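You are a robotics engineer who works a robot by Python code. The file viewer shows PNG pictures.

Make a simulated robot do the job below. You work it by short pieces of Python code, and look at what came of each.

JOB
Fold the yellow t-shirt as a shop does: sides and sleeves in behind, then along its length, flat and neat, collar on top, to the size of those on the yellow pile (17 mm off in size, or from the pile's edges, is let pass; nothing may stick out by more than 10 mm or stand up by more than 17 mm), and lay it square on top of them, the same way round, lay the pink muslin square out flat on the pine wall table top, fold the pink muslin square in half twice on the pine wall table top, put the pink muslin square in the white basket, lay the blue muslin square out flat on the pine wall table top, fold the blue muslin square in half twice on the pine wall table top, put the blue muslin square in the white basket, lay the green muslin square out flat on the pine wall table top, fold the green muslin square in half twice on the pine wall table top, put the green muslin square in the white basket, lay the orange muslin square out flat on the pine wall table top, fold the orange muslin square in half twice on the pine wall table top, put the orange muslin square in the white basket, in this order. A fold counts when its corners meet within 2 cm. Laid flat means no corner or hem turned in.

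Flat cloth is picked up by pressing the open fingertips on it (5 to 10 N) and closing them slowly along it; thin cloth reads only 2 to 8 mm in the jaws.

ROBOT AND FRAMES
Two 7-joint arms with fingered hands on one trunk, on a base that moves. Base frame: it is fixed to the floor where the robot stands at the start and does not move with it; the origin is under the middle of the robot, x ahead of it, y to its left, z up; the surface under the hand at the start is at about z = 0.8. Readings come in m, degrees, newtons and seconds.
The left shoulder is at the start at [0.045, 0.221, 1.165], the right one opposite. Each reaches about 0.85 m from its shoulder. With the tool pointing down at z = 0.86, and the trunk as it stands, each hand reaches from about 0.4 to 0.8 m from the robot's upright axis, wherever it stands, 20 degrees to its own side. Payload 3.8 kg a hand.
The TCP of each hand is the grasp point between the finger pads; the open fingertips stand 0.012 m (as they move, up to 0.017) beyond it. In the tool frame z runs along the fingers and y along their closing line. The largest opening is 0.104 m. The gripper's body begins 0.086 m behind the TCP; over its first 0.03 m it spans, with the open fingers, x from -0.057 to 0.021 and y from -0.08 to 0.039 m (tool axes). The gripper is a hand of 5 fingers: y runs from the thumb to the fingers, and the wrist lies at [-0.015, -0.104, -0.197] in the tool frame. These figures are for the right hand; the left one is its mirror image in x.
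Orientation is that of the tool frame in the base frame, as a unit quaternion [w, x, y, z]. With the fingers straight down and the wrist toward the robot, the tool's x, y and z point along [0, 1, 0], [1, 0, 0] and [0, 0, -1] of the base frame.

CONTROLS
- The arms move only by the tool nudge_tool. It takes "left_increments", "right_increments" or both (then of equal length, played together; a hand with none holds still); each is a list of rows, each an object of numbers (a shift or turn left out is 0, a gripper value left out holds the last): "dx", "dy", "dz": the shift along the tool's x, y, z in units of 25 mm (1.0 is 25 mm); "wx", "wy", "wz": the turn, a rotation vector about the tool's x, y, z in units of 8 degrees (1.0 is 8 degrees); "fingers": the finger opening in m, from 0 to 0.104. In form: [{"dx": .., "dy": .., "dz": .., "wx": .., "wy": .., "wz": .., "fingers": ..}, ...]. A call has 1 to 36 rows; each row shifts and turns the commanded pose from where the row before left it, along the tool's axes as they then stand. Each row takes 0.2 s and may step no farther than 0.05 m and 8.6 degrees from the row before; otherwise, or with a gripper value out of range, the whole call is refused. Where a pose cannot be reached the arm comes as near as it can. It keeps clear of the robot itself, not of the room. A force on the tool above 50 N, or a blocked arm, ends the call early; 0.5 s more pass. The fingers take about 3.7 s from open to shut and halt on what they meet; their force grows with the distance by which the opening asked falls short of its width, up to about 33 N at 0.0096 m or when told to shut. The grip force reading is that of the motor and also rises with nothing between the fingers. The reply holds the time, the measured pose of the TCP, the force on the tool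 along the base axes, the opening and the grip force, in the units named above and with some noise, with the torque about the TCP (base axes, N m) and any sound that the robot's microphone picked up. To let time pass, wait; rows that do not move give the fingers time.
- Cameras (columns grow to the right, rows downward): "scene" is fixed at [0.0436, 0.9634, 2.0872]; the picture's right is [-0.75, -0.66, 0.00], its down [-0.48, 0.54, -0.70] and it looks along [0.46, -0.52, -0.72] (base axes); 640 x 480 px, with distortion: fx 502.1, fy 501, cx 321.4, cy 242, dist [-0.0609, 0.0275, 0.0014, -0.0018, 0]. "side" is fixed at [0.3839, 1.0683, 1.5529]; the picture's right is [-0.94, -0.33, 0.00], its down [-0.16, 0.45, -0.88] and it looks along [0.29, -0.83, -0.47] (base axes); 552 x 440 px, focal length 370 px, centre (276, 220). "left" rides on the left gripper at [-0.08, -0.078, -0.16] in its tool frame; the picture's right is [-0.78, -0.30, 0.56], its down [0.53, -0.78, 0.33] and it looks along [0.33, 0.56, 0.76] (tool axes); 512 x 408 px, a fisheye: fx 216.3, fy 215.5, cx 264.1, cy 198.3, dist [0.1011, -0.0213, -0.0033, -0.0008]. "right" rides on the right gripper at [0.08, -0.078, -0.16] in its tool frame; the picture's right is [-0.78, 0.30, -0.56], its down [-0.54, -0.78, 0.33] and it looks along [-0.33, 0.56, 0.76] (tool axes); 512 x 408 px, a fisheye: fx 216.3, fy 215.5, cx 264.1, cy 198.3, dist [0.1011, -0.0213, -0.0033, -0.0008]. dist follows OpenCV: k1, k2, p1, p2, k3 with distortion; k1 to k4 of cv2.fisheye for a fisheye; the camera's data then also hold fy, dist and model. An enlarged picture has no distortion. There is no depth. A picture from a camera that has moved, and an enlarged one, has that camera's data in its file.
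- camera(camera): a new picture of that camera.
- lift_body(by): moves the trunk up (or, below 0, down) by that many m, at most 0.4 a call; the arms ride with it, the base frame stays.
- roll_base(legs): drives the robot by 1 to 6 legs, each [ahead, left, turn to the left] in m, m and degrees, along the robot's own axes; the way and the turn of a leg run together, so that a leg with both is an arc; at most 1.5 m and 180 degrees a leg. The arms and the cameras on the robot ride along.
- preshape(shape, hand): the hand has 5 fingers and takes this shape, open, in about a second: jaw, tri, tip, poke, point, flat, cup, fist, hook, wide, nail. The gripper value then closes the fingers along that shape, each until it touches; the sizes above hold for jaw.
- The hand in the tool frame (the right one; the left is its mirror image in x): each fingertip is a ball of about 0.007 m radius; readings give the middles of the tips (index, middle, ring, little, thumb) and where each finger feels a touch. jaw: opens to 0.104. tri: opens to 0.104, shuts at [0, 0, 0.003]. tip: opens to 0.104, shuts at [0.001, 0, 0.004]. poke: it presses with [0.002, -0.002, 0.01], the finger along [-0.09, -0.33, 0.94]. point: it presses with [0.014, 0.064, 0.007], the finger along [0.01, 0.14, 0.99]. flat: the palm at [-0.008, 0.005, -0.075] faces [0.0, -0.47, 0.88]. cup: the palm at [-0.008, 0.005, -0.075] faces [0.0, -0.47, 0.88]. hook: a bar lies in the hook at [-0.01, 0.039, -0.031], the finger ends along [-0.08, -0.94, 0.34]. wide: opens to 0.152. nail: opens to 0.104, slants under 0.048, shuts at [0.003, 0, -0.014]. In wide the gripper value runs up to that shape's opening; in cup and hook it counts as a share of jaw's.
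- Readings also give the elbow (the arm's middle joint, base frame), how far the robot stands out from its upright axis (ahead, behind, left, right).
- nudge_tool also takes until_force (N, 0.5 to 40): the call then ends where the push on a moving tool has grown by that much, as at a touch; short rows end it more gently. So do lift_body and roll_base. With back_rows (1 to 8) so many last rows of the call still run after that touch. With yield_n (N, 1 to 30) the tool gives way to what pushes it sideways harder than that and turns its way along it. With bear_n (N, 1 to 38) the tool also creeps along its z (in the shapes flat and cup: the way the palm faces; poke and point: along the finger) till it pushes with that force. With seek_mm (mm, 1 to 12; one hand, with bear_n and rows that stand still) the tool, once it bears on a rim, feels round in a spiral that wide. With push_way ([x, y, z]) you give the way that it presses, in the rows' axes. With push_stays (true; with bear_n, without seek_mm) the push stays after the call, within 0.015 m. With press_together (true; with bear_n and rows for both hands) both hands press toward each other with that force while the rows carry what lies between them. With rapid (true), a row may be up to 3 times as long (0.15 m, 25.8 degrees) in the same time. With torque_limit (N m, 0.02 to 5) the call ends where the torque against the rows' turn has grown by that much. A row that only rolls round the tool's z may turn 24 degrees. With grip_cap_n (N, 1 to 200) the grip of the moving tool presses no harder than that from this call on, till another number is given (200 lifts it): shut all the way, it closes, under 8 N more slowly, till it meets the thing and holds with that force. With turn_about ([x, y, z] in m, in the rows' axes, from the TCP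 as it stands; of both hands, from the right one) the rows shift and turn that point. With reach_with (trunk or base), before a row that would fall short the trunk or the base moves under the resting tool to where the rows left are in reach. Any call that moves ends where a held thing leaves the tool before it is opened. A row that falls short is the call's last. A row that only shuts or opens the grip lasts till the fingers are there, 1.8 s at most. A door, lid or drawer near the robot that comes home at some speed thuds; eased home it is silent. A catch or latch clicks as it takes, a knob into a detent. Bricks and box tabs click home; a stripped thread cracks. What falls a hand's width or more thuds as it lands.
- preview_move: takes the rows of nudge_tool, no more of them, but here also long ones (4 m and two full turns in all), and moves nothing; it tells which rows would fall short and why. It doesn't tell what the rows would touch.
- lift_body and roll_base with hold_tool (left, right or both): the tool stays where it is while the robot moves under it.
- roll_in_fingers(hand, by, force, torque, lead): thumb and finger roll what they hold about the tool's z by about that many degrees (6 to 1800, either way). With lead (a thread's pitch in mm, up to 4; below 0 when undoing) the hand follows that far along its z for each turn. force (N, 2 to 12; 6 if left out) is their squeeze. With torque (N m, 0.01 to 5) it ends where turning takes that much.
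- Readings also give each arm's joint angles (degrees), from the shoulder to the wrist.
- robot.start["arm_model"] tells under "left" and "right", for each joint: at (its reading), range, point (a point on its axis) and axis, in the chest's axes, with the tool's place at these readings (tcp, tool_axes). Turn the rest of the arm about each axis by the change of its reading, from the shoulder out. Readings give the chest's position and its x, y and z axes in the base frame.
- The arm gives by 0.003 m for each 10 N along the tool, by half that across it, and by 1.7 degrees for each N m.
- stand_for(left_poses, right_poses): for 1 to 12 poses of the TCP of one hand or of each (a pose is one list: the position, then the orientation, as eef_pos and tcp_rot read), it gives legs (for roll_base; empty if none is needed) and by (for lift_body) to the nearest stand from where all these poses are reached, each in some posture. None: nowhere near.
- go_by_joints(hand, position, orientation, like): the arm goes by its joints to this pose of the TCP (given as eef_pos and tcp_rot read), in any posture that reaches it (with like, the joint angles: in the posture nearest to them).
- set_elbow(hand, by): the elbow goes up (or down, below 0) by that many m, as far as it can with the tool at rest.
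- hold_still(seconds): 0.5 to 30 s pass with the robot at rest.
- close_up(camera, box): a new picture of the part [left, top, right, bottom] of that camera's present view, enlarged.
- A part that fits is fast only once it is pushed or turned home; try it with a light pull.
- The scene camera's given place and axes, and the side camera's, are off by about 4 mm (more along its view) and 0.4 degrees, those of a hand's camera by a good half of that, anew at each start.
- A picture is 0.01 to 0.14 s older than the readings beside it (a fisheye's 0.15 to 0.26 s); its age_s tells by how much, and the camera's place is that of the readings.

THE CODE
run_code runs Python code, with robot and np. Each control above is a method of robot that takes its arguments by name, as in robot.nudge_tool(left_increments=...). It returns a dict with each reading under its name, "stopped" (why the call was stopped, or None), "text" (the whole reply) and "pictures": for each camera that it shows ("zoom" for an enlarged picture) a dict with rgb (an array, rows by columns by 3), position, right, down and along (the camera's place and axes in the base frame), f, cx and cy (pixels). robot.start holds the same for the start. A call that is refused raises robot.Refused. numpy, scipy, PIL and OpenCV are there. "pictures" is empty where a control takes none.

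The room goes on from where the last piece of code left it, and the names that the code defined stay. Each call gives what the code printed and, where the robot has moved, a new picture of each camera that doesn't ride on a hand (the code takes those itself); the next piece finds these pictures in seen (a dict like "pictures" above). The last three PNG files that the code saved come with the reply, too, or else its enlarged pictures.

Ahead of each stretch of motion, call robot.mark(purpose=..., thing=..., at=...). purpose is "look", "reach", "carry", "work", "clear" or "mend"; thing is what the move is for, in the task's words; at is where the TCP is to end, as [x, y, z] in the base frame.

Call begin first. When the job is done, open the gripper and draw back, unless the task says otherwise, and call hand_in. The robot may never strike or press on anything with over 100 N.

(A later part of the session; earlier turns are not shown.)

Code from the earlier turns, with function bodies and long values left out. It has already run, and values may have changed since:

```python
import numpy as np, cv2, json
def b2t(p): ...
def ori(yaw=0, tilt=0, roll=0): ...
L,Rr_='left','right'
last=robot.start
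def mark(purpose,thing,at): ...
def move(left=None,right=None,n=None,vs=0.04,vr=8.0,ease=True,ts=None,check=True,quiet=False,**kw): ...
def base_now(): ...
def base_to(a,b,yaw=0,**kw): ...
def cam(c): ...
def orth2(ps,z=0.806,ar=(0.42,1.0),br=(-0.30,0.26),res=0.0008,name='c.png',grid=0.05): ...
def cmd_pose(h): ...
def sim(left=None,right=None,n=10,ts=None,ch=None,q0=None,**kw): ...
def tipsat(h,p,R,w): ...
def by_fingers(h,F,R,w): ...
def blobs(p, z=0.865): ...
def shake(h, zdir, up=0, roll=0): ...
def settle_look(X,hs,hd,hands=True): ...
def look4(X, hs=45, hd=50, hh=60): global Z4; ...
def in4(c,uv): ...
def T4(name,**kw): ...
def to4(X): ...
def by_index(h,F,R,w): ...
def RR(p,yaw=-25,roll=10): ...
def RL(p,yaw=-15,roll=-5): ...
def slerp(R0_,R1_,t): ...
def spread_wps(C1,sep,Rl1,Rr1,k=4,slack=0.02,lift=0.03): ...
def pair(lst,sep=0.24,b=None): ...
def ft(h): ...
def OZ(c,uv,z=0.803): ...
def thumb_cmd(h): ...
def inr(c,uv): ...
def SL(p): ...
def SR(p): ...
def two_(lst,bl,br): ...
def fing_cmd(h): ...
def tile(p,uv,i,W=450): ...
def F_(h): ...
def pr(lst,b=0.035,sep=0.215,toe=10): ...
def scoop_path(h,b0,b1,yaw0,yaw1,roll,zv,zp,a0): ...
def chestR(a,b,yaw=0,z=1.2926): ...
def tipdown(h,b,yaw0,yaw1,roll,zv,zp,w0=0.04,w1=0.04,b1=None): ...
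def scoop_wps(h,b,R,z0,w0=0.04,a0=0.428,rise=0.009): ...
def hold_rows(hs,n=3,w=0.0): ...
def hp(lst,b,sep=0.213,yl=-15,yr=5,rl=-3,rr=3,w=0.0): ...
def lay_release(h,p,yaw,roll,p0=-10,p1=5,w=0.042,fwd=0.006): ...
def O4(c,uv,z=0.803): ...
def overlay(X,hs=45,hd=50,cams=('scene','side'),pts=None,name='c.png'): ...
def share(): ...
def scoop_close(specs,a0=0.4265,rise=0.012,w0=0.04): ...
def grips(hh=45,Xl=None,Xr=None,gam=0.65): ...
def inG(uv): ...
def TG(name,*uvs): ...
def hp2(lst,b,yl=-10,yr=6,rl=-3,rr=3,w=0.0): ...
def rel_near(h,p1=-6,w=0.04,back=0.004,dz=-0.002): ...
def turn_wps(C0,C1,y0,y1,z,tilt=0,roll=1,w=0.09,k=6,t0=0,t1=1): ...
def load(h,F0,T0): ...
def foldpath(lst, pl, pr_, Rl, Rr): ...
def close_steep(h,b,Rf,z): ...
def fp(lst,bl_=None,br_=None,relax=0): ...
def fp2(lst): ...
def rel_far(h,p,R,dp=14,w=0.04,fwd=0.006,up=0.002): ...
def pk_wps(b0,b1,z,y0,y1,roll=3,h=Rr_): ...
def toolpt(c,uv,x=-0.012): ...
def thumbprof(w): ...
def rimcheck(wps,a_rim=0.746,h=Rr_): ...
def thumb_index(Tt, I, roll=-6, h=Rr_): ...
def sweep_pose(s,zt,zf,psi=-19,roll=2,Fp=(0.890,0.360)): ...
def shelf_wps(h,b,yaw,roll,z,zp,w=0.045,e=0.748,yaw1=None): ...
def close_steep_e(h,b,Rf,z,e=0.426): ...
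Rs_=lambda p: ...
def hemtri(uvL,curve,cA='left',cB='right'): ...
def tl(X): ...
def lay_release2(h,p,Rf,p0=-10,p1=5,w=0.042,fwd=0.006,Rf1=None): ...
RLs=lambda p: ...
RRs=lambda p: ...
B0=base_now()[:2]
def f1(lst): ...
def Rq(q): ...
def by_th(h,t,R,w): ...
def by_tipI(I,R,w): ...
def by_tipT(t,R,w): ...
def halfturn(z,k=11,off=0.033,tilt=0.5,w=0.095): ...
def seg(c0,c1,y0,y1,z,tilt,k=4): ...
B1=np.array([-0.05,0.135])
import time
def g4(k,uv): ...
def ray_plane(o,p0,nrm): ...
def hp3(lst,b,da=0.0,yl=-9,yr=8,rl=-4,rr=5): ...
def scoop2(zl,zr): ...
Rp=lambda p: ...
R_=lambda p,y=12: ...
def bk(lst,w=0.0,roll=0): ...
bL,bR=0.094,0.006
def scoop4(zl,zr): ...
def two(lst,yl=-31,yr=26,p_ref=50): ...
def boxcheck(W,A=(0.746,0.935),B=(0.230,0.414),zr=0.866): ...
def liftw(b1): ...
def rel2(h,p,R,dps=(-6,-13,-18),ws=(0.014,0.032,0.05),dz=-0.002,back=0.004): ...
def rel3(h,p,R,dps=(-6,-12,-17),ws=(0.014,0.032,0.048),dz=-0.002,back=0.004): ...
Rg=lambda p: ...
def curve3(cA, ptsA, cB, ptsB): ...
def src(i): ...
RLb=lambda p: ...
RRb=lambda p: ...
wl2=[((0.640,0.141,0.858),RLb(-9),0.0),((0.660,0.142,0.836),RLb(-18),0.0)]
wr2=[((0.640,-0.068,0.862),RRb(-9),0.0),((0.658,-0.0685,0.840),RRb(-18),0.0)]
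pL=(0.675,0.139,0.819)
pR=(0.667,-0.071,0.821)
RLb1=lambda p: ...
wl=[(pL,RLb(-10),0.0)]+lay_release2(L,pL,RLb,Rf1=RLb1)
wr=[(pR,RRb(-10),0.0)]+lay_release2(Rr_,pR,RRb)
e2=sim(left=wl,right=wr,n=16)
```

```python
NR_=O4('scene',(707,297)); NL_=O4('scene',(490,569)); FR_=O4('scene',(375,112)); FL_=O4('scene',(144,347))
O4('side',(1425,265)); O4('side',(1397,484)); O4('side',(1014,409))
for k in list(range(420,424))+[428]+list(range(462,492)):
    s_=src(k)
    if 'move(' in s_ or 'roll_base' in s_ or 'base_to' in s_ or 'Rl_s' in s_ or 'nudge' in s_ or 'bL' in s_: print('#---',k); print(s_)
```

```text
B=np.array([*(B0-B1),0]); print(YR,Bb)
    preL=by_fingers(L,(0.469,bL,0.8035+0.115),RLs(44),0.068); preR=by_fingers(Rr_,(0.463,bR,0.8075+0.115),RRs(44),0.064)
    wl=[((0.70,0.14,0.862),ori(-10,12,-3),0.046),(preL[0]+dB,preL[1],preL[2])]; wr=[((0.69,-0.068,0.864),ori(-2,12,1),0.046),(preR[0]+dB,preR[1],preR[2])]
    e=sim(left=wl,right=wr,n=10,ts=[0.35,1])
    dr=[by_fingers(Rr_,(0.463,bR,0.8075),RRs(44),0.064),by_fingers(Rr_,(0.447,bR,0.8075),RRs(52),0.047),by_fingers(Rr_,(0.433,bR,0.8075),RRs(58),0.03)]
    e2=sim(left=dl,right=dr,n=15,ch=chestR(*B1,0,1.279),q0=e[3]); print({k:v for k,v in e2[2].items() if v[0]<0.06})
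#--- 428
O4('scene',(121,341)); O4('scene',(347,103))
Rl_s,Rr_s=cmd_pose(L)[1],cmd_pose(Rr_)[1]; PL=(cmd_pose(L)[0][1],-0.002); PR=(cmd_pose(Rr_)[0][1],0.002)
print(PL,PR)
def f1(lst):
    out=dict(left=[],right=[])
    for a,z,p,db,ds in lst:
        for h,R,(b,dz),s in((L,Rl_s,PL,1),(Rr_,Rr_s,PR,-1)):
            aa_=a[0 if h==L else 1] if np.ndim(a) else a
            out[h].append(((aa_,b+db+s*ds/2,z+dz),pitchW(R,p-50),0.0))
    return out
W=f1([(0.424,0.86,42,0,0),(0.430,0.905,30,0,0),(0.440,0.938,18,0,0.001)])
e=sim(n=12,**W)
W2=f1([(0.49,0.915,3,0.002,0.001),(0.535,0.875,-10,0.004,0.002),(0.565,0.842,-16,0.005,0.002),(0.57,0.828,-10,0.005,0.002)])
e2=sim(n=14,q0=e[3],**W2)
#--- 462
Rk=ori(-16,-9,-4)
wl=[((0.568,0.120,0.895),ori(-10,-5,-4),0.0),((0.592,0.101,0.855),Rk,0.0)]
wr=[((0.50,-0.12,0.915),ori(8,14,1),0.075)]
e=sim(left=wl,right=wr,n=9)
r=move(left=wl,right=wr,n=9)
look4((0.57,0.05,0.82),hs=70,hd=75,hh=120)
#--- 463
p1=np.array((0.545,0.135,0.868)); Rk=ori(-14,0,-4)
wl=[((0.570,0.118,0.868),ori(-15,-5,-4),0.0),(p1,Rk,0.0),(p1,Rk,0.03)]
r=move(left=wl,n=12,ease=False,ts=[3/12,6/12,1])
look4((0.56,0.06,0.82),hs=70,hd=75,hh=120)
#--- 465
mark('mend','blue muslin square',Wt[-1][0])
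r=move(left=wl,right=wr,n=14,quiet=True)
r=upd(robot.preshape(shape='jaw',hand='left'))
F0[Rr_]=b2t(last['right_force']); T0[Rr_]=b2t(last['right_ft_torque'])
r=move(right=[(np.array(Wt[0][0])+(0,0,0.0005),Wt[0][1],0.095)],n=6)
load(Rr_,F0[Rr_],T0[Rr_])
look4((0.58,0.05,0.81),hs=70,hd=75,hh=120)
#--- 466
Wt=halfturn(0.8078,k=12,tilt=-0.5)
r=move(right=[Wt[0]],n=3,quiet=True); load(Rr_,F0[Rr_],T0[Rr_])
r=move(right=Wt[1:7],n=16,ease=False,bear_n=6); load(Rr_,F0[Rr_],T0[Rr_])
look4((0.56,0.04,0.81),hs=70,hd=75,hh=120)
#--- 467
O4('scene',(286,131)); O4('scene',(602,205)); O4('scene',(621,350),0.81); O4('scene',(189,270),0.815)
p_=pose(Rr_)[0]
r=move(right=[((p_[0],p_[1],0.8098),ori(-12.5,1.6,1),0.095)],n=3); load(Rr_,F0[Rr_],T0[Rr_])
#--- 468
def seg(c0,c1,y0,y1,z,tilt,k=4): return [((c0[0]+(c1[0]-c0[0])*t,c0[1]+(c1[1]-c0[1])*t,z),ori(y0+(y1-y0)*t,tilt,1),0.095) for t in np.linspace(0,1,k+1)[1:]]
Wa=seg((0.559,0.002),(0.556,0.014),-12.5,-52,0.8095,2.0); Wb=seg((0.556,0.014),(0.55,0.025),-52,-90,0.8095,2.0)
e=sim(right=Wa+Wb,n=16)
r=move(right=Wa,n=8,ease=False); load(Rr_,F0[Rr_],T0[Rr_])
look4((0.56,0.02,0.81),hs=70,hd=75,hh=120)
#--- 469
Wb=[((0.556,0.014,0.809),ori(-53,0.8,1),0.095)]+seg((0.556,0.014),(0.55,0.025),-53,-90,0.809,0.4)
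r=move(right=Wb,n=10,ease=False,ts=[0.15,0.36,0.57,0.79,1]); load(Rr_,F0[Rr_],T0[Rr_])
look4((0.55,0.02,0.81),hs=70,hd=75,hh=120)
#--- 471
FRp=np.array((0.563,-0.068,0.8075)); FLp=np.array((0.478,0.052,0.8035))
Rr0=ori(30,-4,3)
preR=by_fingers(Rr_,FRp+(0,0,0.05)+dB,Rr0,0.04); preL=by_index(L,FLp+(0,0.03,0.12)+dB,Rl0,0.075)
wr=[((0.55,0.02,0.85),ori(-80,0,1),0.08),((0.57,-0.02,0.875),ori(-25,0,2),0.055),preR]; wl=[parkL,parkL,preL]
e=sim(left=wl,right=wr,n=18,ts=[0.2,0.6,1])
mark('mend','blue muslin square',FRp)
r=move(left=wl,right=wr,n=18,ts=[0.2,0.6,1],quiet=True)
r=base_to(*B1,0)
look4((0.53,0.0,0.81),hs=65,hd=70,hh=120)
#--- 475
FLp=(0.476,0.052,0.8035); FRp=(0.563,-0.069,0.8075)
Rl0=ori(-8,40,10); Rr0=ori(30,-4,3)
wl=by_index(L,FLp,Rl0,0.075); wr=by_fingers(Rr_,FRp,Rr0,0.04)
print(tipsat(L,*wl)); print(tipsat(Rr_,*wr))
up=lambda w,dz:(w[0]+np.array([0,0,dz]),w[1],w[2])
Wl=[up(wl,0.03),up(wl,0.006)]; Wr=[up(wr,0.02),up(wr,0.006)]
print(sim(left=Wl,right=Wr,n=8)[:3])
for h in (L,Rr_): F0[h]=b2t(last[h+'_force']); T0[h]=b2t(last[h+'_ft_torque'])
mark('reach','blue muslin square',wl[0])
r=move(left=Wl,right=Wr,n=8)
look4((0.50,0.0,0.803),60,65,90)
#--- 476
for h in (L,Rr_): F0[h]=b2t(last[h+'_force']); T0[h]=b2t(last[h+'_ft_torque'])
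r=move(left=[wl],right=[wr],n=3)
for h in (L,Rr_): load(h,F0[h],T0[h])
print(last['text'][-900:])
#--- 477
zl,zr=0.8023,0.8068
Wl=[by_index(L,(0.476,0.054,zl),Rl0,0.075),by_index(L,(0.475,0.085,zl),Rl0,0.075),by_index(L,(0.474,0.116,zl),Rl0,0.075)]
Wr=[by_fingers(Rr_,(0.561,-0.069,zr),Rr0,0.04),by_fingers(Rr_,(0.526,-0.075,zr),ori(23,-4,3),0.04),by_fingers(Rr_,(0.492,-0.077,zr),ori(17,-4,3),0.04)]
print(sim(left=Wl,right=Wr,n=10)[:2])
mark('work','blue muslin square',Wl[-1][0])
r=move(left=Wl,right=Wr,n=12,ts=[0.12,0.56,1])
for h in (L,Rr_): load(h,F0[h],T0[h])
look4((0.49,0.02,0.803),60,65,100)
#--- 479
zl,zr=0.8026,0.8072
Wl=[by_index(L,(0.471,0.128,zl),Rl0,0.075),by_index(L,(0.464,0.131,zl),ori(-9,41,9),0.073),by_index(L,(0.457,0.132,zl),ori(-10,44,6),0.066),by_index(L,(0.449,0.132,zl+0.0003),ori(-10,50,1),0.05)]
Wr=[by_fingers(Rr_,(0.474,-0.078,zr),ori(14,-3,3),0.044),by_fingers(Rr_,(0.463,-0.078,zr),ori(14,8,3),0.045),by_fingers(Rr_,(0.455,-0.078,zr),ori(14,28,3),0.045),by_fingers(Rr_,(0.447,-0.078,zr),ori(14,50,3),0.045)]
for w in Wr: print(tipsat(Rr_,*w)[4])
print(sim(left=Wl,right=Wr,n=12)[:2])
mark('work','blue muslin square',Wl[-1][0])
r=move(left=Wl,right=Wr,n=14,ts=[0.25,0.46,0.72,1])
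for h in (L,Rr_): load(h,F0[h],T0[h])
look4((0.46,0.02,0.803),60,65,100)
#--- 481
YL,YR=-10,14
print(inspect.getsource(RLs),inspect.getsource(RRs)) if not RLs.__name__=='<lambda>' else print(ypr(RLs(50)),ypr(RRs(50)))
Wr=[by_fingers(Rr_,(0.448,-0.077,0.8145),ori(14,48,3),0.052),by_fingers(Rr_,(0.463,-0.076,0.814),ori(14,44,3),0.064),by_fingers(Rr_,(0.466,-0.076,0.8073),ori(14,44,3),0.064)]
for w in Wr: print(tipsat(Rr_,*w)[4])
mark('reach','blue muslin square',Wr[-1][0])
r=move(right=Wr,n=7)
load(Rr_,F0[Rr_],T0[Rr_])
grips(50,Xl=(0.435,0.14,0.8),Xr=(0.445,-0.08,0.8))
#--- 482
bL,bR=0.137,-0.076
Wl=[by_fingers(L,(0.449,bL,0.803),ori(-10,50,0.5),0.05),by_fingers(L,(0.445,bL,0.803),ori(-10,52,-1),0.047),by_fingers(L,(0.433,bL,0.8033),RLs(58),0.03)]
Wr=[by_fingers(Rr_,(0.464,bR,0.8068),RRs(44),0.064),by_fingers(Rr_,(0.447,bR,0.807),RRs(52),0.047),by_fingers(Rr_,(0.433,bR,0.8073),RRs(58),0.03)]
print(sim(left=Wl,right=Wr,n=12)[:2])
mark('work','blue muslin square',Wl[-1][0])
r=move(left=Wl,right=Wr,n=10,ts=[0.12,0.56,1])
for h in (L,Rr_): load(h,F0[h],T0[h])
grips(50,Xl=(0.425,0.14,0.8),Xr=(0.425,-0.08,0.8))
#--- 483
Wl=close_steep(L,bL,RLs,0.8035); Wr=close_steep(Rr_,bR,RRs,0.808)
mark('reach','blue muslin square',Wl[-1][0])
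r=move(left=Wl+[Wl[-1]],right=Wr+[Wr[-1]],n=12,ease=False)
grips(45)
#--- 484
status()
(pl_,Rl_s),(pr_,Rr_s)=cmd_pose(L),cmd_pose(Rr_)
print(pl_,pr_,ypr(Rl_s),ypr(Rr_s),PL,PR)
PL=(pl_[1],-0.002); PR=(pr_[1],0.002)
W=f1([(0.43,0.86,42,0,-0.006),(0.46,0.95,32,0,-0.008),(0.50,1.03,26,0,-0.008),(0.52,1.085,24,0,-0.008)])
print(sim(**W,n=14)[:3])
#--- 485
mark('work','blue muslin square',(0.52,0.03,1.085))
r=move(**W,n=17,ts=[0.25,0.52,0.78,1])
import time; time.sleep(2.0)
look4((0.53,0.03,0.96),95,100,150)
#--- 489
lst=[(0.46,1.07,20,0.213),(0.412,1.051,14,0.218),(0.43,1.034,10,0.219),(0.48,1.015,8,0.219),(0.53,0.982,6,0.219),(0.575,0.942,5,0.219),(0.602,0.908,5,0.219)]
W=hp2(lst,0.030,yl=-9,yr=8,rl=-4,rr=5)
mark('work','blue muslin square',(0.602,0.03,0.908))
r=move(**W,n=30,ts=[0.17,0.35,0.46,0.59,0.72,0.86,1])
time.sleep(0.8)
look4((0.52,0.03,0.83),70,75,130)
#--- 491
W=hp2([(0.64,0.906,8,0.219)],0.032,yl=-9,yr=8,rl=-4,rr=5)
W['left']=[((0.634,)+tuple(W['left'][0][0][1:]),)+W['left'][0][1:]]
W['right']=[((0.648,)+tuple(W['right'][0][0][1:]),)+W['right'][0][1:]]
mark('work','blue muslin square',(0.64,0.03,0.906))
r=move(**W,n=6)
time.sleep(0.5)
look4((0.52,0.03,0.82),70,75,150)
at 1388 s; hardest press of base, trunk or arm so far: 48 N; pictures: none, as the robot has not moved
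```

```python
NR_=O4('scene',(707,297)); NL_=O4('scene',(490,569)); FR_=O4('scene',(375,112)); FL_=O4('scene',(144,347))
O4('side',(1425,265)); O4('side',(1397,484)); O4('side',(1014,409))
print(bL,bR,B0,B1)
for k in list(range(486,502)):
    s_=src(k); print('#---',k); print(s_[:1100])
```

```text
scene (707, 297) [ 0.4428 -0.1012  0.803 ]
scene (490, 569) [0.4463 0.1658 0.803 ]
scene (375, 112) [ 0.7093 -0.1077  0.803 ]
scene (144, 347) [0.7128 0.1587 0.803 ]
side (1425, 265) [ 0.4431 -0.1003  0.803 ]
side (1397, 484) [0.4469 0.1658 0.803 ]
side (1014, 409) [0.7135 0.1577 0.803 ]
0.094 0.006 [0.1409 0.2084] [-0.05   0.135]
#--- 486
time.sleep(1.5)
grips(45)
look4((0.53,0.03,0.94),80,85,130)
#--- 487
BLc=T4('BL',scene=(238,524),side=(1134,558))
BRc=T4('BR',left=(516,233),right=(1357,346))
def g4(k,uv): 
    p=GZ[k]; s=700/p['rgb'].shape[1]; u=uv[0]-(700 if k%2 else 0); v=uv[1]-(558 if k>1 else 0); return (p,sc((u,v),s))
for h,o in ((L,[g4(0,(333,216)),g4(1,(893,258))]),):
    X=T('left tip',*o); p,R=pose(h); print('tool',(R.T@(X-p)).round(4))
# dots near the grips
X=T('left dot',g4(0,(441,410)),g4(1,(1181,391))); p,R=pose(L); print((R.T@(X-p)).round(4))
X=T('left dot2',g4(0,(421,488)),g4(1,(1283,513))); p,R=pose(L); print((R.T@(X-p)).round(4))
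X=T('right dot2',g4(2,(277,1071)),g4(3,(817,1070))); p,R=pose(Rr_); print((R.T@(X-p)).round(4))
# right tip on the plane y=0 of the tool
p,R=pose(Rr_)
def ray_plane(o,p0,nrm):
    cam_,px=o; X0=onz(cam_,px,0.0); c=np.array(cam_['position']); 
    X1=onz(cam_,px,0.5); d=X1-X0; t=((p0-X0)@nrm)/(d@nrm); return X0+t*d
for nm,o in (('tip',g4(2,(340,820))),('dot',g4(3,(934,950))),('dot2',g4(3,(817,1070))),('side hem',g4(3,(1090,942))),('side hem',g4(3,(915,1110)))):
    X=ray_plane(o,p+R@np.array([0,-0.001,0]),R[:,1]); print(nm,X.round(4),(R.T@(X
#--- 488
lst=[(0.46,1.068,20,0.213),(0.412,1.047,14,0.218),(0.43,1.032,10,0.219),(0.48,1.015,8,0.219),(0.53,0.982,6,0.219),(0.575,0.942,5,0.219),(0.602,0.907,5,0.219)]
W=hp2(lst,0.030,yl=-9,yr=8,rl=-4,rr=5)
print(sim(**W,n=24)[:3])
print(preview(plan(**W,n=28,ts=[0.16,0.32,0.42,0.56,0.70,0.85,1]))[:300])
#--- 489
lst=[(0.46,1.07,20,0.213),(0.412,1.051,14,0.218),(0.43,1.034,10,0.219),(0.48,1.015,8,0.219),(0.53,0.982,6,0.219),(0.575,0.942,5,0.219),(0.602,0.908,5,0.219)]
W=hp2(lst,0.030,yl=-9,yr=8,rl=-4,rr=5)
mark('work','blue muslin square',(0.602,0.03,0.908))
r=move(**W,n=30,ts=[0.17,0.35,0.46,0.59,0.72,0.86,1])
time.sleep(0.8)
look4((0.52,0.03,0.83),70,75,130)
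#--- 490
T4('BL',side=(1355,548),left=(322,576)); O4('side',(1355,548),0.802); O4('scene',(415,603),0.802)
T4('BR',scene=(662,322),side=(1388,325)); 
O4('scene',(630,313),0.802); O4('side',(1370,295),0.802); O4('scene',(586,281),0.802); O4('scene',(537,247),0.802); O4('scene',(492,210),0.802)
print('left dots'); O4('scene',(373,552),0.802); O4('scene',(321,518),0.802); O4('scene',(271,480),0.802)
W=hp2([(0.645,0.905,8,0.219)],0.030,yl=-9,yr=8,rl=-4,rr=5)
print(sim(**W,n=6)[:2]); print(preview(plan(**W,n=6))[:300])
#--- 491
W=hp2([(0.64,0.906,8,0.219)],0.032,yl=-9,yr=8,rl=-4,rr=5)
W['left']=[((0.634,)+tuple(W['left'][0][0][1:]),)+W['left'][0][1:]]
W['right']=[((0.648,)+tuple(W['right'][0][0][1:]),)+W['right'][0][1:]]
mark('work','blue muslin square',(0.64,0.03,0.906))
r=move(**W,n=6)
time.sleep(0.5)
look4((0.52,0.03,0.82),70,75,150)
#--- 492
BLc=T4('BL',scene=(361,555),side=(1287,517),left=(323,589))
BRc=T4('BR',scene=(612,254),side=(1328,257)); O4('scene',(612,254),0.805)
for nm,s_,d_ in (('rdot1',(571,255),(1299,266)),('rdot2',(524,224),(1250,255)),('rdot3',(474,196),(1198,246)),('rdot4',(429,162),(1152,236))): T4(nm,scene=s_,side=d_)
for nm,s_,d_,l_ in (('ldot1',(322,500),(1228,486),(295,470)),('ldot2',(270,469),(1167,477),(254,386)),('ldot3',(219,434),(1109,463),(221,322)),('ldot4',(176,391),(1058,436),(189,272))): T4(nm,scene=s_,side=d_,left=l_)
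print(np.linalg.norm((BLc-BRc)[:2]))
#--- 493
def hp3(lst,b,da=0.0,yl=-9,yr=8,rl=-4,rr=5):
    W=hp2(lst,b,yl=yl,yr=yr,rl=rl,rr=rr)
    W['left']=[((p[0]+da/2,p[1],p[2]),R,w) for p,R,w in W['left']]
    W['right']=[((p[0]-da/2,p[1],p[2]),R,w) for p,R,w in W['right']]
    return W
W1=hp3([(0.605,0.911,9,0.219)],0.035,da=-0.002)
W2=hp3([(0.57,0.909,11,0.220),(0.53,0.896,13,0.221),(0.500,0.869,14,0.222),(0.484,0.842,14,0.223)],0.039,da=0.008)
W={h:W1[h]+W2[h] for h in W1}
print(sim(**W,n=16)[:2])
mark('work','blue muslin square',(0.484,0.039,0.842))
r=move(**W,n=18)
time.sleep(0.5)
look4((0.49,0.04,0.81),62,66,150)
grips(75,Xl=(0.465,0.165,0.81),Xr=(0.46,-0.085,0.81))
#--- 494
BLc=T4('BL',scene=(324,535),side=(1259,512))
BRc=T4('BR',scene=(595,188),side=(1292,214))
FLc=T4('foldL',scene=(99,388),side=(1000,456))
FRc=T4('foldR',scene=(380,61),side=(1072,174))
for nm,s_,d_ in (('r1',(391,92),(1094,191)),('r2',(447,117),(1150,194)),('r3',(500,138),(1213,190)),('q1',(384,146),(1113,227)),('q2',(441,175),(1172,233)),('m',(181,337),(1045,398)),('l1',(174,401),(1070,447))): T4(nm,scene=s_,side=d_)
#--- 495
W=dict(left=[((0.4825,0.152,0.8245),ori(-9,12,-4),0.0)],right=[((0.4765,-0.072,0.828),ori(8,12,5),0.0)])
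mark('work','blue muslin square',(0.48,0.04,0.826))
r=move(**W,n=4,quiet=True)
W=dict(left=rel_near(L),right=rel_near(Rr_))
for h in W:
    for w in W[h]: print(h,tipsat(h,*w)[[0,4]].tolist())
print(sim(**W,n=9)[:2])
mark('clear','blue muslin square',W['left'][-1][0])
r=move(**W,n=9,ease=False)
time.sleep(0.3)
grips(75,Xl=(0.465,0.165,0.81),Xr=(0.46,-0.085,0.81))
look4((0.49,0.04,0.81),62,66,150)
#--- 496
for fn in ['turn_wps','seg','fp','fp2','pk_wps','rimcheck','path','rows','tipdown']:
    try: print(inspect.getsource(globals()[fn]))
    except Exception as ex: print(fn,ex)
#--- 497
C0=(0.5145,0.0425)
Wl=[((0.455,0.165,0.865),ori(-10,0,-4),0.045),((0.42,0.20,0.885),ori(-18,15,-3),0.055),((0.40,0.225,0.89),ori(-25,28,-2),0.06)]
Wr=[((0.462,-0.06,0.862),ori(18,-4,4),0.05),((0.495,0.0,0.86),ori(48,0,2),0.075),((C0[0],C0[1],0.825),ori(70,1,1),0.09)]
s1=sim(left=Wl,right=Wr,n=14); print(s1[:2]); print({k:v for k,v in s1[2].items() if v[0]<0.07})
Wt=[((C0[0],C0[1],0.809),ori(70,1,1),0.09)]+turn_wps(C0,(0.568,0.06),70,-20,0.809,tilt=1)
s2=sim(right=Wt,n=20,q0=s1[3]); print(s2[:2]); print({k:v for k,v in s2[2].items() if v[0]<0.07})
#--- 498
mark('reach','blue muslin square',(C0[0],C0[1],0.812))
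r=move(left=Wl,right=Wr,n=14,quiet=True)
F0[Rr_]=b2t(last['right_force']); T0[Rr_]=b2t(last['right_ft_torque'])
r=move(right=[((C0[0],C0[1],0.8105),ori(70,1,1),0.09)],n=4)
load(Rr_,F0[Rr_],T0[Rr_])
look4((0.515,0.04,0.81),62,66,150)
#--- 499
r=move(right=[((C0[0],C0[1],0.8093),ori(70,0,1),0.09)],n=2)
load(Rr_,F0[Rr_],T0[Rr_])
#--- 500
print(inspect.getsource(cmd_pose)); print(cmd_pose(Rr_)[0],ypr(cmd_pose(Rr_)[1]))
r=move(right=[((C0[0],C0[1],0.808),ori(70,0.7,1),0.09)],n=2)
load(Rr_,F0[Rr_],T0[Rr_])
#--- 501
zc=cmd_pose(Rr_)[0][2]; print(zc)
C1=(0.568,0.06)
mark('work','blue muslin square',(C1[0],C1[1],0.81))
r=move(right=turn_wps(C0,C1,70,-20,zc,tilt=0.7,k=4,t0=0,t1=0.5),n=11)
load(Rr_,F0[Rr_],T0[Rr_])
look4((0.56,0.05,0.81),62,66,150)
at 1388 s; hardest press of base, trunk or arm so far: 48 N; pictures: none, as the robot has not moved
```

```python
YL,YR=-10,14
bL,bR=0.137,-0.075; aL,aR=0.4725,0.472
B0=base_now()[:2]; B1=np.array([-0.05,0.135]); dB=np.array([*(B0-B1),0])
preL=by_fingers(L,(aL,bL,0.8035+0.115),RLs(44),0.068); preR=by_fingers(Rr_,(aR,bR,0.8075+0.115),RRs(44),0.064)
wl=[((0.70,0.14,0.862),ori(-10,12,-3),0.046),(preL[0]+dB,preL[1],preL[2])]; wr=[((0.69,-0.068,0.864),ori(-2,12,1),0.046),(preR[0]+dB,preR[1],preR[2])]
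print(wl[-1][0],wr[-1][0])
e=sim(left=wl,right=wr,n=10,ts=[0.35,1]); print({k:v for k,v in e[2].items() if v[0]<0.05})
if e[1][0]>0.004:
    mark('clear','green muslin square',wl[-1][0])
    r=move(left=wl,right=wr,n=10,ts=[0.35,1],quiet=True)
    mark('reach','green muslin square',by_fingers(L,(aL,bL,0.8035),RLs(44),0.068)[0])
    r=base_to(*B1,0)
    orth2([cam('scene')],0.803,(0.40,0.74),(-0.15,0.20),0.0005,grid=0.02)
```

```text
[0.6414 0.2131 0.8929] [ 0.6427 -0.0099  0.8983]
err {'left': 0, 'right': 0} arm-arm (0.019, 'cam', 'cam', 0) {('left', 'basket'): (0.031, 'knuck', 0), ('left', 'pile'): (0.03, 'flange', 9)}
   left [ 26.  30. -72. 100. -53. -54.  97.] sw50 E [0.29 0.55 1.04]
   right [-15.  28.  -7. 107.  26.  -4.   2.] sw38 E [ 0.12 -0.15  1.02]
{('left', 'basket'): (0.031, 'knuck', 0), ('left', 'pile'): (0.03, 'flange', 9)}
t 1393.2 base [-0.044  0.14 ] -0.15 chest z 1.278
  left [0.4454 0.1407 0.8919] ytr [-10.3  44.2  -2. ] w 0.0672 g 0.0 F [-1.1  0.1  1.2] E [0.09 0.48 1.04] sw49 [ 26  30 -71 100 -53 -54  97]
  right [ 0.4474 -0.0821  0.8992] ytr [13.6 43.9  3.2] w 0.063 g 0.1 F [ 0.6 -0.5  0.8] E [-0.07 -0.22  1.02] sw38 [-15  28  -7 107  26  -5   2]
at 1393 s; hardest press of base, trunk or arm so far: 48 N; pictures: scene, side, c.png
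```

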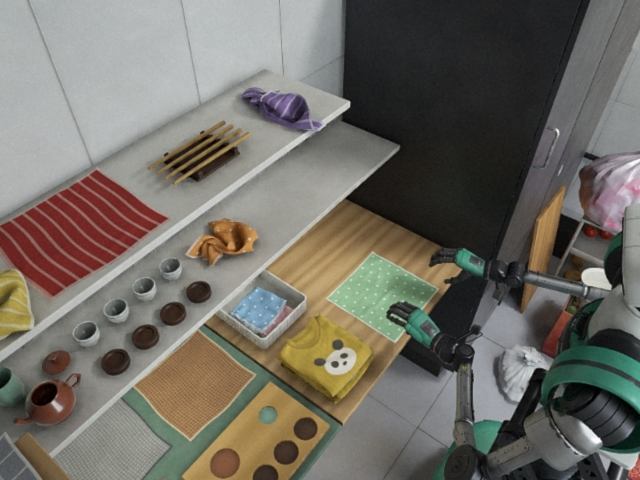

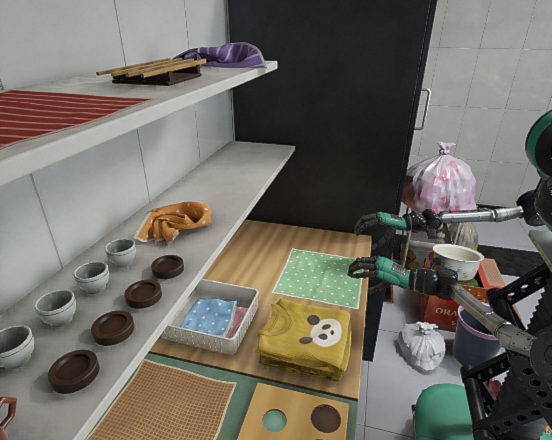

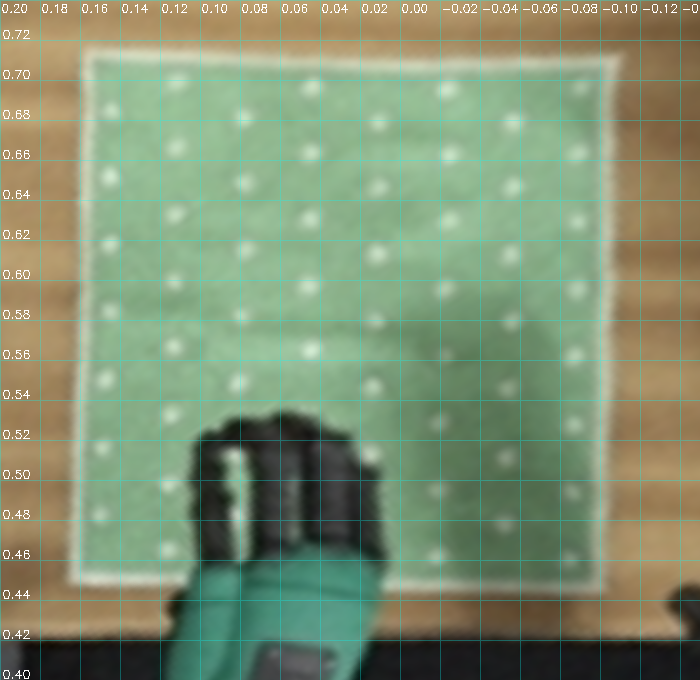

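```python
F0={h:b2t(last[h+'_force']) for h in(L,Rr_)}; T0={h:b2t(last[h+'_ft_torque']) for h in(L,Rr_)}
aL,aR=0.474,0.473; zL,zR=0.8030,0.8070
wl=[by_fingers(L,(aL,bL,zL+0.012),RLs(42),0.078),by_fingers(L,(aL,bL,zL),RLs(42),0.078)]
wr=[by_fingers(Rr_,(aR,bR,zR+0.012),RRs(42),0.078),by_fingers(Rr_,(aR,bR,zR),RRs(42),0.078)]
print(tipsat(L,*wl[1])[[0,4]],tipsat(Rr_,*wr[1])[[0,4]])
e=sim(left=wl,right=wr,n=9)
r=move(left=wl,right=wr,n=9,ts=[0.72,1])
for h in(L,Rr_): load(h,F0[h],T0[h])
grips(45,np.array((aL-0.01,bL,0.803)),np.array((aR-0.01,bR,0.803)))
```

```text
[[0.473 0.131 0.803]
 [0.404 0.147 0.742]] [[ 0.472 -0.069  0.807]
 [ 0.404 -0.089  0.746]]
err {'left': 0, 'right': 0} arm-arm (0.092, 'cam', 'cam', 0) {('left', 'table'): (0.003, 'knuck', 8)}
   left [ 24.  21. -76.  76. -68. -50. 117.] sw49 E [0.09 0.44 1.02]
   right [ -8.  28. -19.  83.  25.  13.   3.] sw45 E [-0.04 -0.21  1.01]
t 1395.5 base [-0.044  0.14 ] -0.15 chest z 1.278
  left [0.4369 0.1421 0.776 ] ytr [-10.2  42.4  -2. ] w 0.078 g 0.2 F [-1.5  0.2  2.6] E [0.08 0.44 1.02] sw49 [ 23  21 -75  76 -68 -50 117]
  right [ 0.4362 -0.0832  0.7809] ytr [14.  42.5  2.9] w 0.0788 g 0.1 F [ 0.1 -0.9  3.5] E [-0.05 -0.21  1.01] sw45 [ -8  28 -19  83  24  14   3]
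left Fz 1.4 load at tool x,y [-0.001  0.048]
right Fz 2.7 load at tool x,y [-0.003  0.034]
at 1395 s; hardest press of base, trunk or arm so far: 48 N; pictures: scene, side, c.png
```

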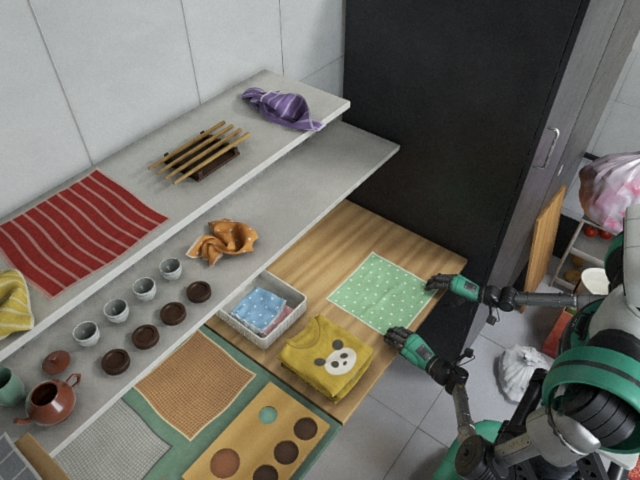

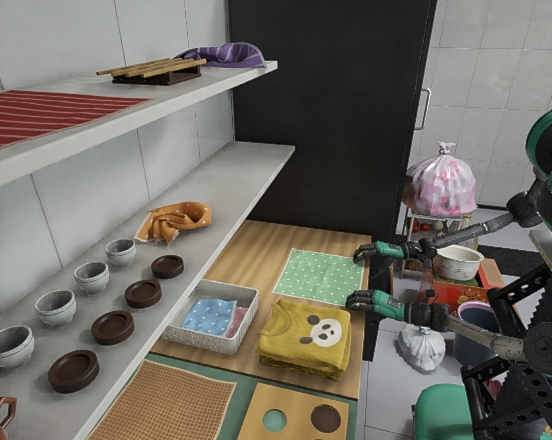

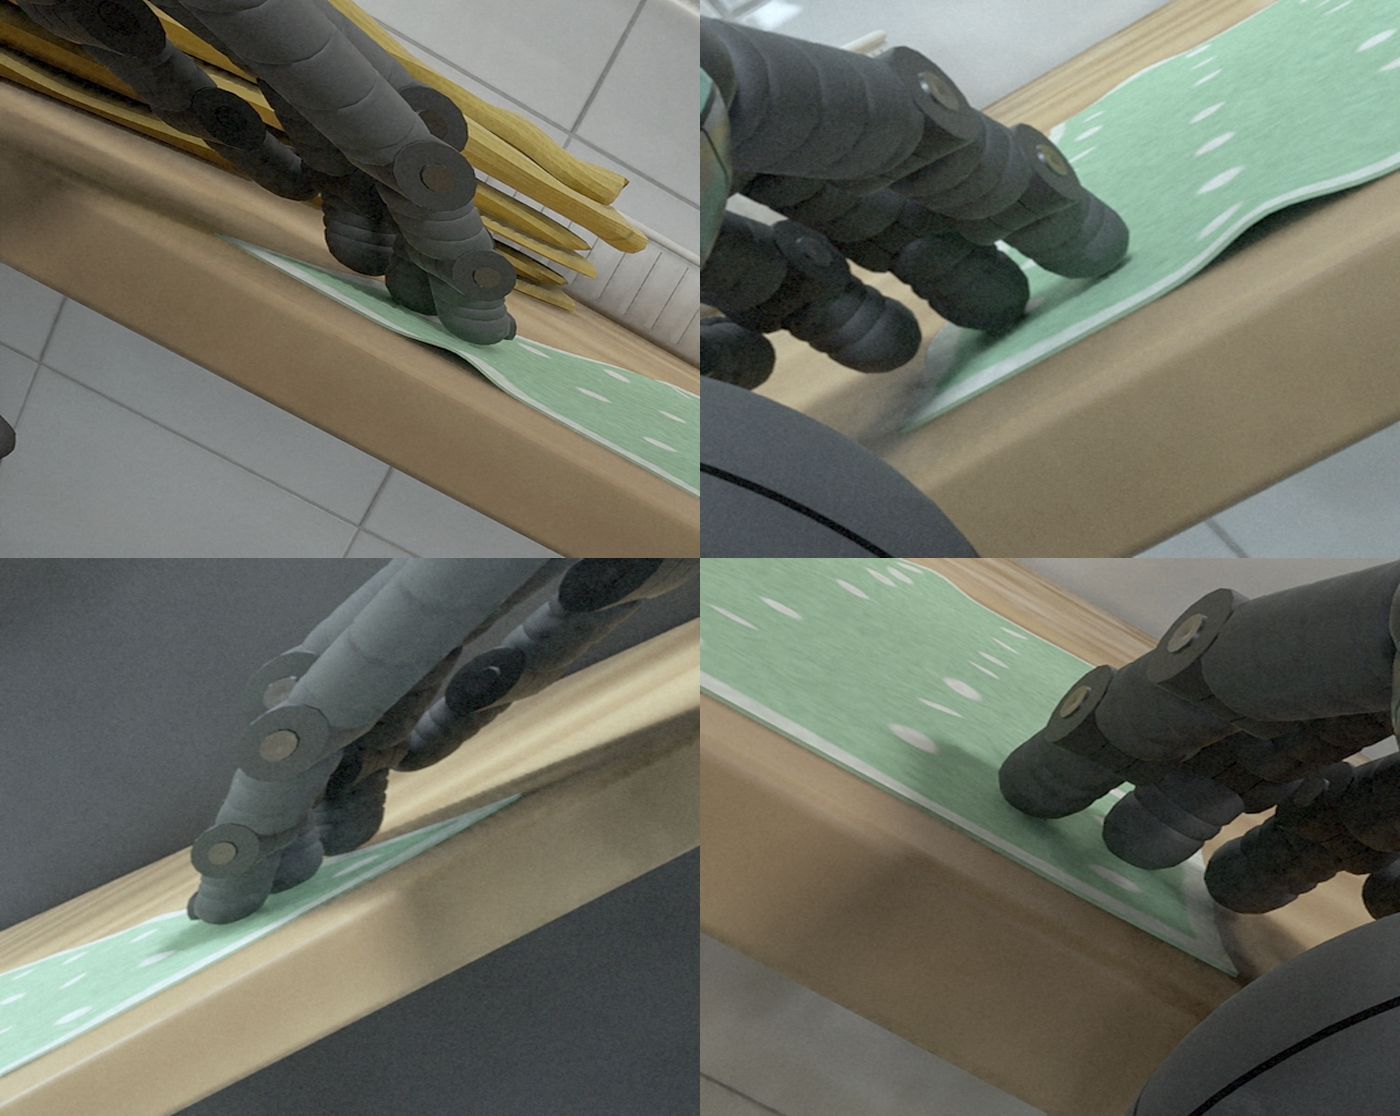

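```python
zL,zR=0.8022,0.8068
wl=[by_fingers(L,(0.472,bL,zL),RLs(42.5),0.076),by_fingers(L,(0.450,bL,zL+0.0003),RLs(51),0.05),by_fingers(L,(0.433,bL,zL+0.0007),RLs(58),0.03)]
wr=[by_fingers(Rr_,(0.471,bR,zR),RRs(42.5),0.076),by_fingers(Rr_,(0.449,bR,zR),RRs(51),0.05),by_fingers(Rr_,(0.433,bR,zR+0.0003),RRs(58),0.03)]
mark('work','green muslin square',wl[-1][0])
r=move(left=wl,right=wr,n=12,ts=[0.1,0.58,1])
for h in(L,Rr_): load(h,F0[h],T0[h])
grips(50,Xl=(0.425,0.14,0.8),Xr=(0.425,-0.08,0.8))
```

```text
t 1398.4 base [-0.044  0.14 ] -0.15 chest z 1.278
  left [0.4185 0.139  0.7865] ytr [-9.8 58.  -1.8] w 0.0333 g 4.9 F [-0.7  0.7  4. ] E [0.08 0.42 1.01] sw49 [ 22  17 -81  66 -89 -64 134]
  right [ 0.4181 -0.0779  0.7925] ytr [14.1 57.6  2.8] w 0.0336 g 3.8 F [ 1.4 -0.6  4.2] E [-0.05 -0.2   1.01] sw45 [ -9  25 -20  76  22  37   3]
left Fz 2.8 load at tool x,y [0.005 0.009]
right Fz 3.4 load at tool x,y [-0.008  0.019]
at 1399 s; hardest press of base, trunk or arm so far: 48 N; pictures: scene, side, c.png
```

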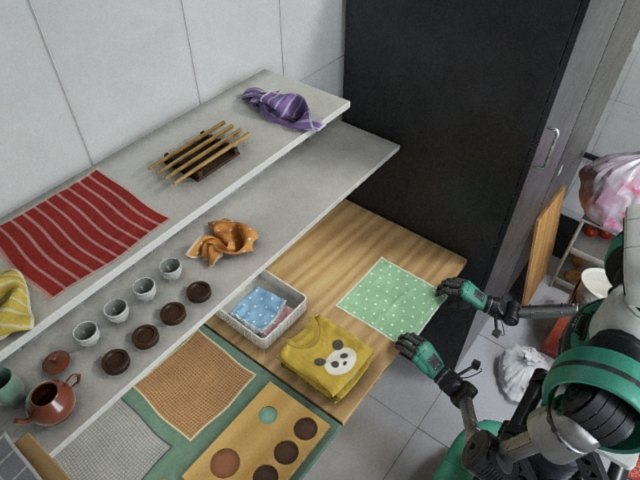

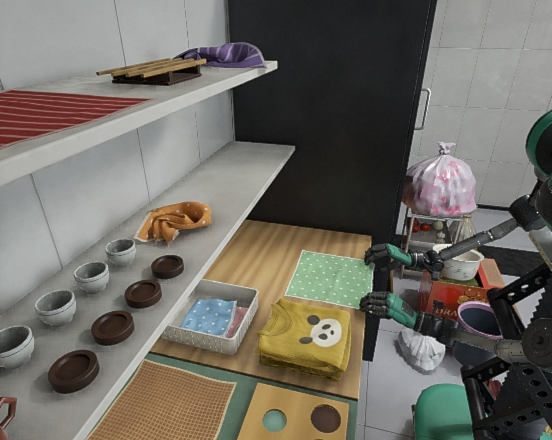

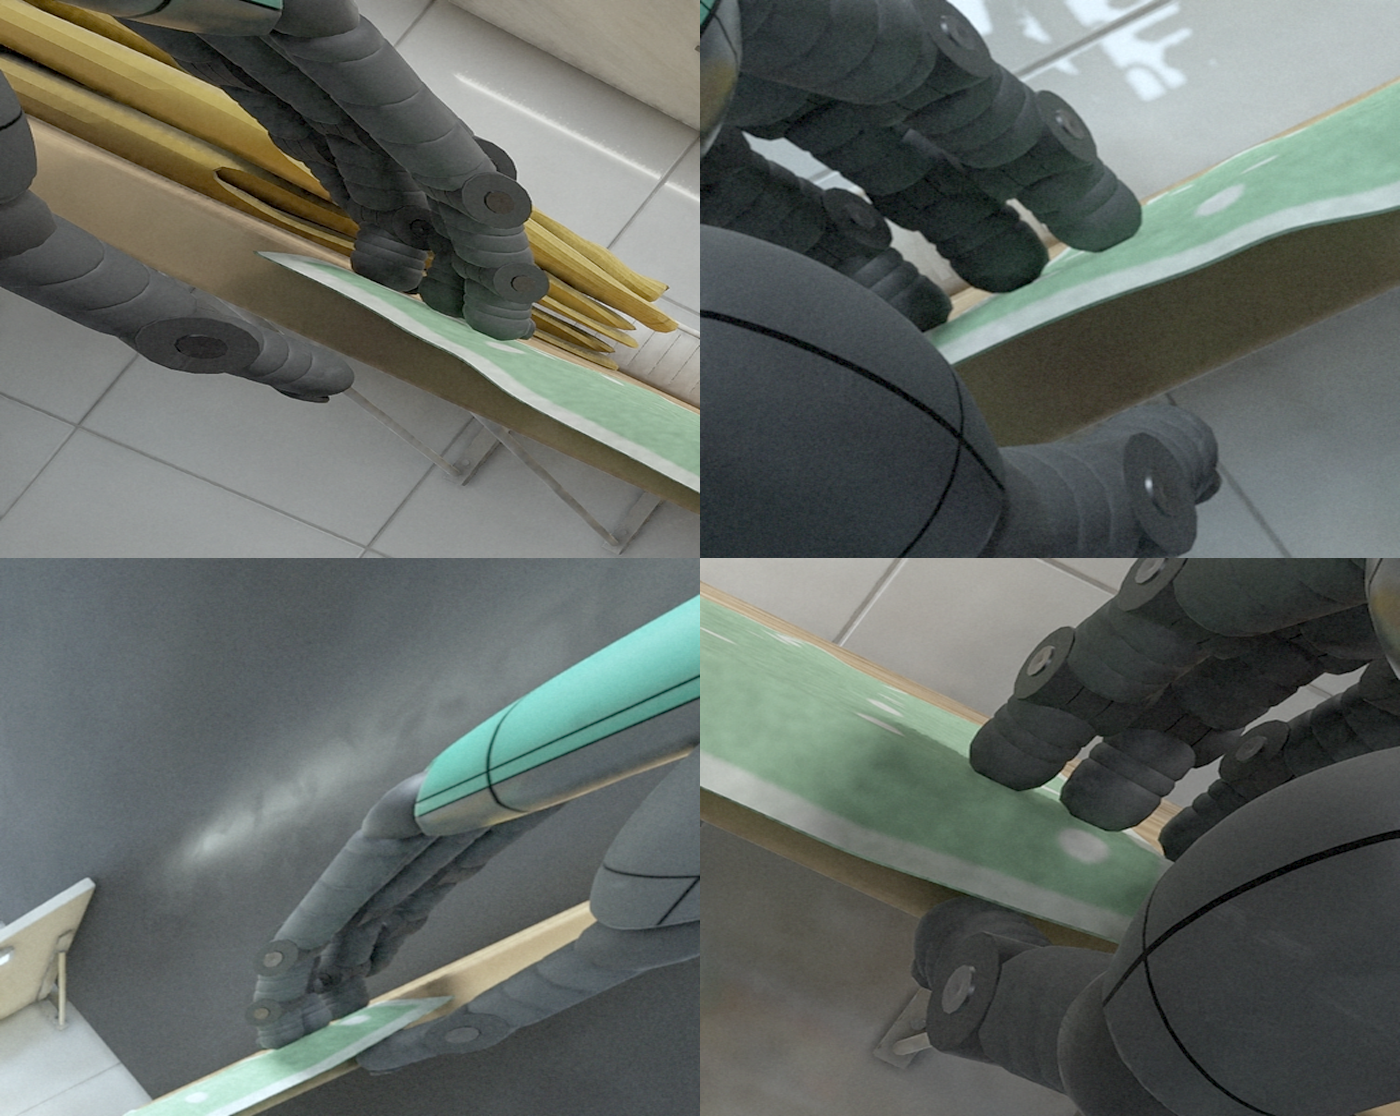

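```python
Wl=close_steep(L,bL,RLs,0.8033); Wr=close_steep(Rr_,bR,RRs,0.8078)
mark('reach','green muslin square',Wl[-1][0])
r=move(left=Wl+[Wl[-1]],right=Wr+[Wr[-1]],n=12,ease=False)
grips(45)
```

```text
t 1401.7 base [-0.044  0.14 ] -0.15 chest z 1.278
  left [0.418  0.1386 0.8146] ytr [-10.   49.8  -2.3] w 0.0018 g 10.3 F [-0.9 -0.1  0.8] E [0.07 0.45 1.02] sw46 [ 21  24 -76  83 -76 -56 118]
  right [ 0.4187 -0.0766  0.8183] ytr [14.1 49.9  3.4] w 0.0042 g 8.5 F [ 0.4 -0.6  0.4] E [-0.07 -0.21  1.02] sw43 [-14  28 -16  90  25  20   1]
at 1402 s; hardest press of base, trunk or arm so far: 48 N; pictures: scene, side, c.png
```

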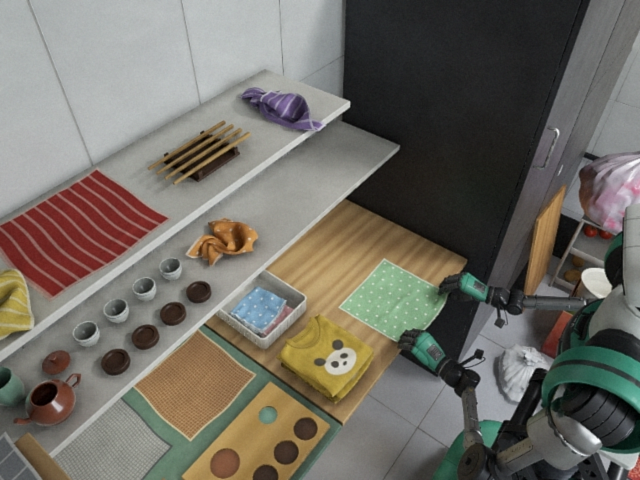

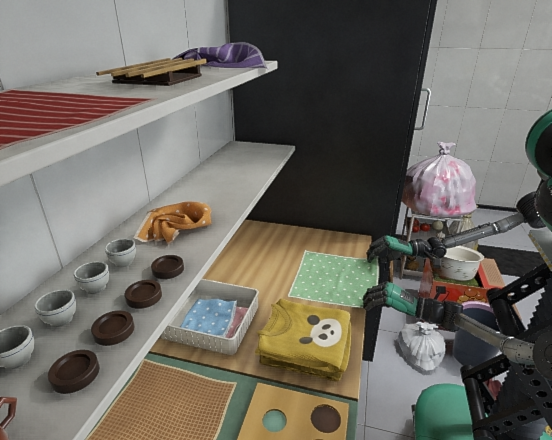

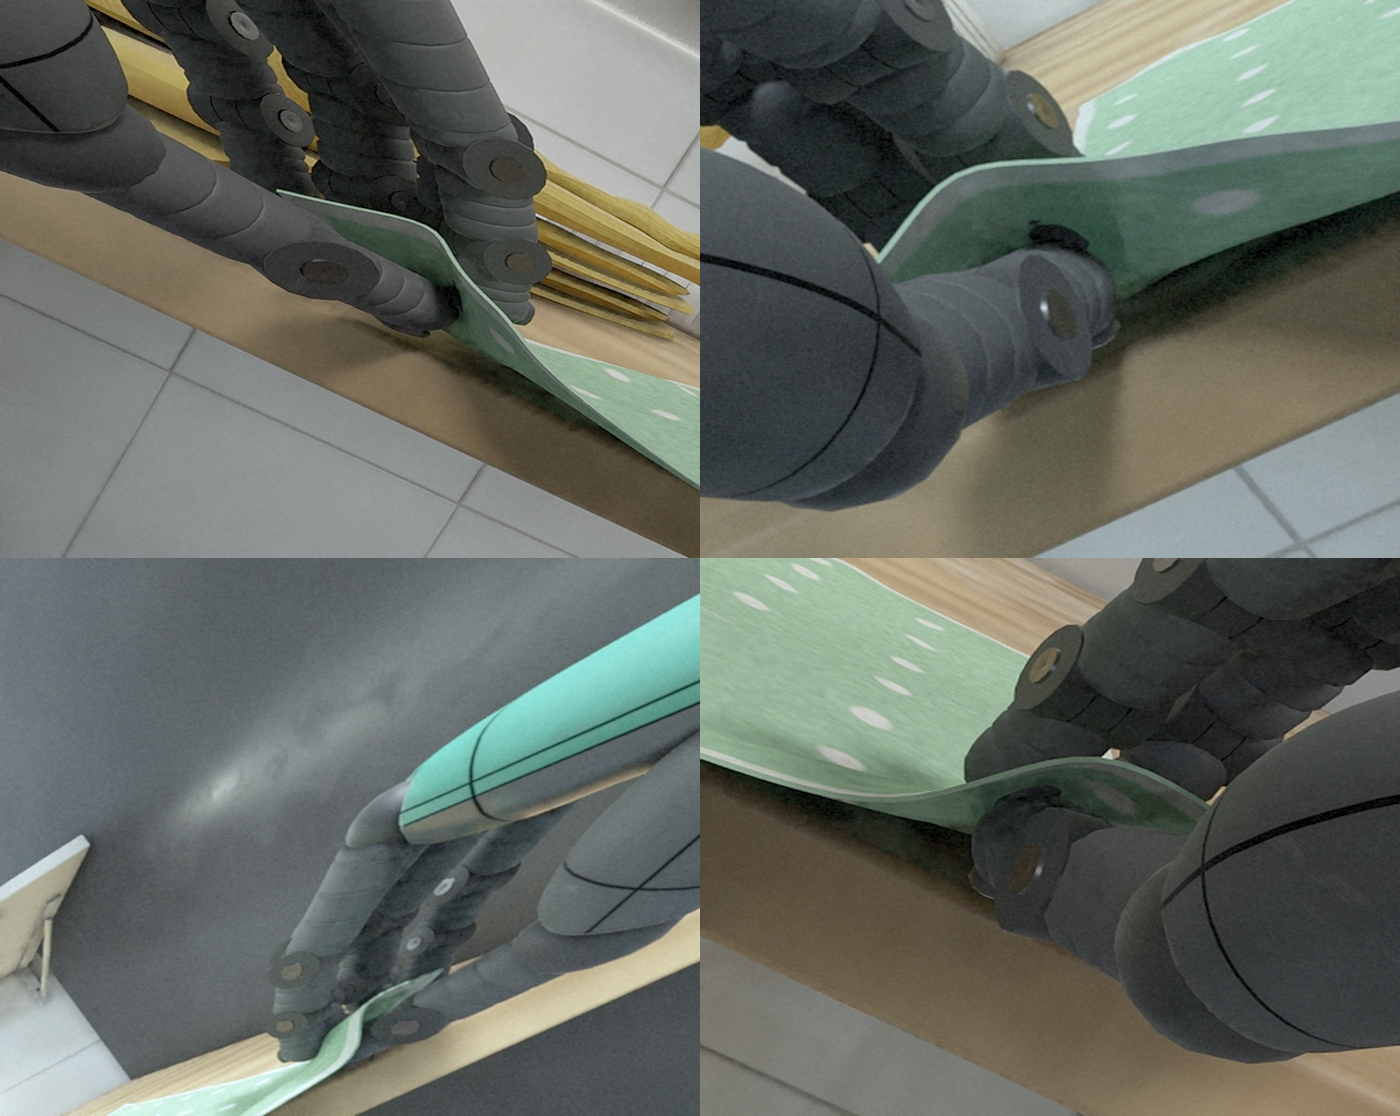

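```python
(pl_,Rl_s),(pr_,Rr_s)=cmd_pose(L),cmd_pose(Rr_)
PL=(pl_[1],-0.002); PR=(pr_[1],0.002); print(PL,PR)
Wa=f1([(0.424,0.86,42,0,-0.003),(0.430,0.95,30,0,-0.004)])
Wb=hp2([(0.424,1.02,21,0.212),(0.411,1.060,14,0.214)],0.030,yl=-9,yr=9,rl=-4,rr=5)
W={h:Wa[h]+Wb[h] for h in Wa}
e=sim(**W,n=14); print({k:v for k,v in e[2].items() if v[0]<0.06})
mark('work','green muslin square',(0.411,0.03,1.06))
r=move(**W,n=18,ts=[0.22,0.52,0.78,1])
time.sleep(1.5)
look4((0.43,0.03,0.93),95,100,150)
```

```text
(np.float64(0.1385931622482648), -0.002) (np.float64(-0.07657836384698148), 0.002)
err {'left': 0, 'right': 0} arm-arm (0.063, 'cam', 'cam', 13) {}
   left [ 43.  27. -54. 124.  12. -89.  57.] sw48 E [0.17 0.47 1.08]
   right [  7.  30.  -0. 133.  31. -80.  17.] sw31 E [ 0.02 -0.23  1.03]
{('left', 'body'): (0.048, 'fore', 0)}
t 1406.6 base [-0.044  0.14 ] -0.15 chest z 1.278
  left [0.4106 0.1368 1.0588] ytr [-8.8 14.1 -4. ] w 0.0 g 13.8 F [-1.3  1.1  2. ] E [0.17 0.47 1.09] sw48 [ 44  27 -55 124  12 -89  58]
  right [ 0.4092 -0.0769  1.0616] ytr [ 9.1 14.2  4.9] w 0.0 g 14.0 F [ 0.4 -0.3  0.6] E [ 0.02 -0.23  1.03] sw30 [  7  30   0 133  30 -81  17]
at 1410 s; hardest press of base, trunk or arm so far: 48 N; pictures: scene, side, a.png, b.png
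```

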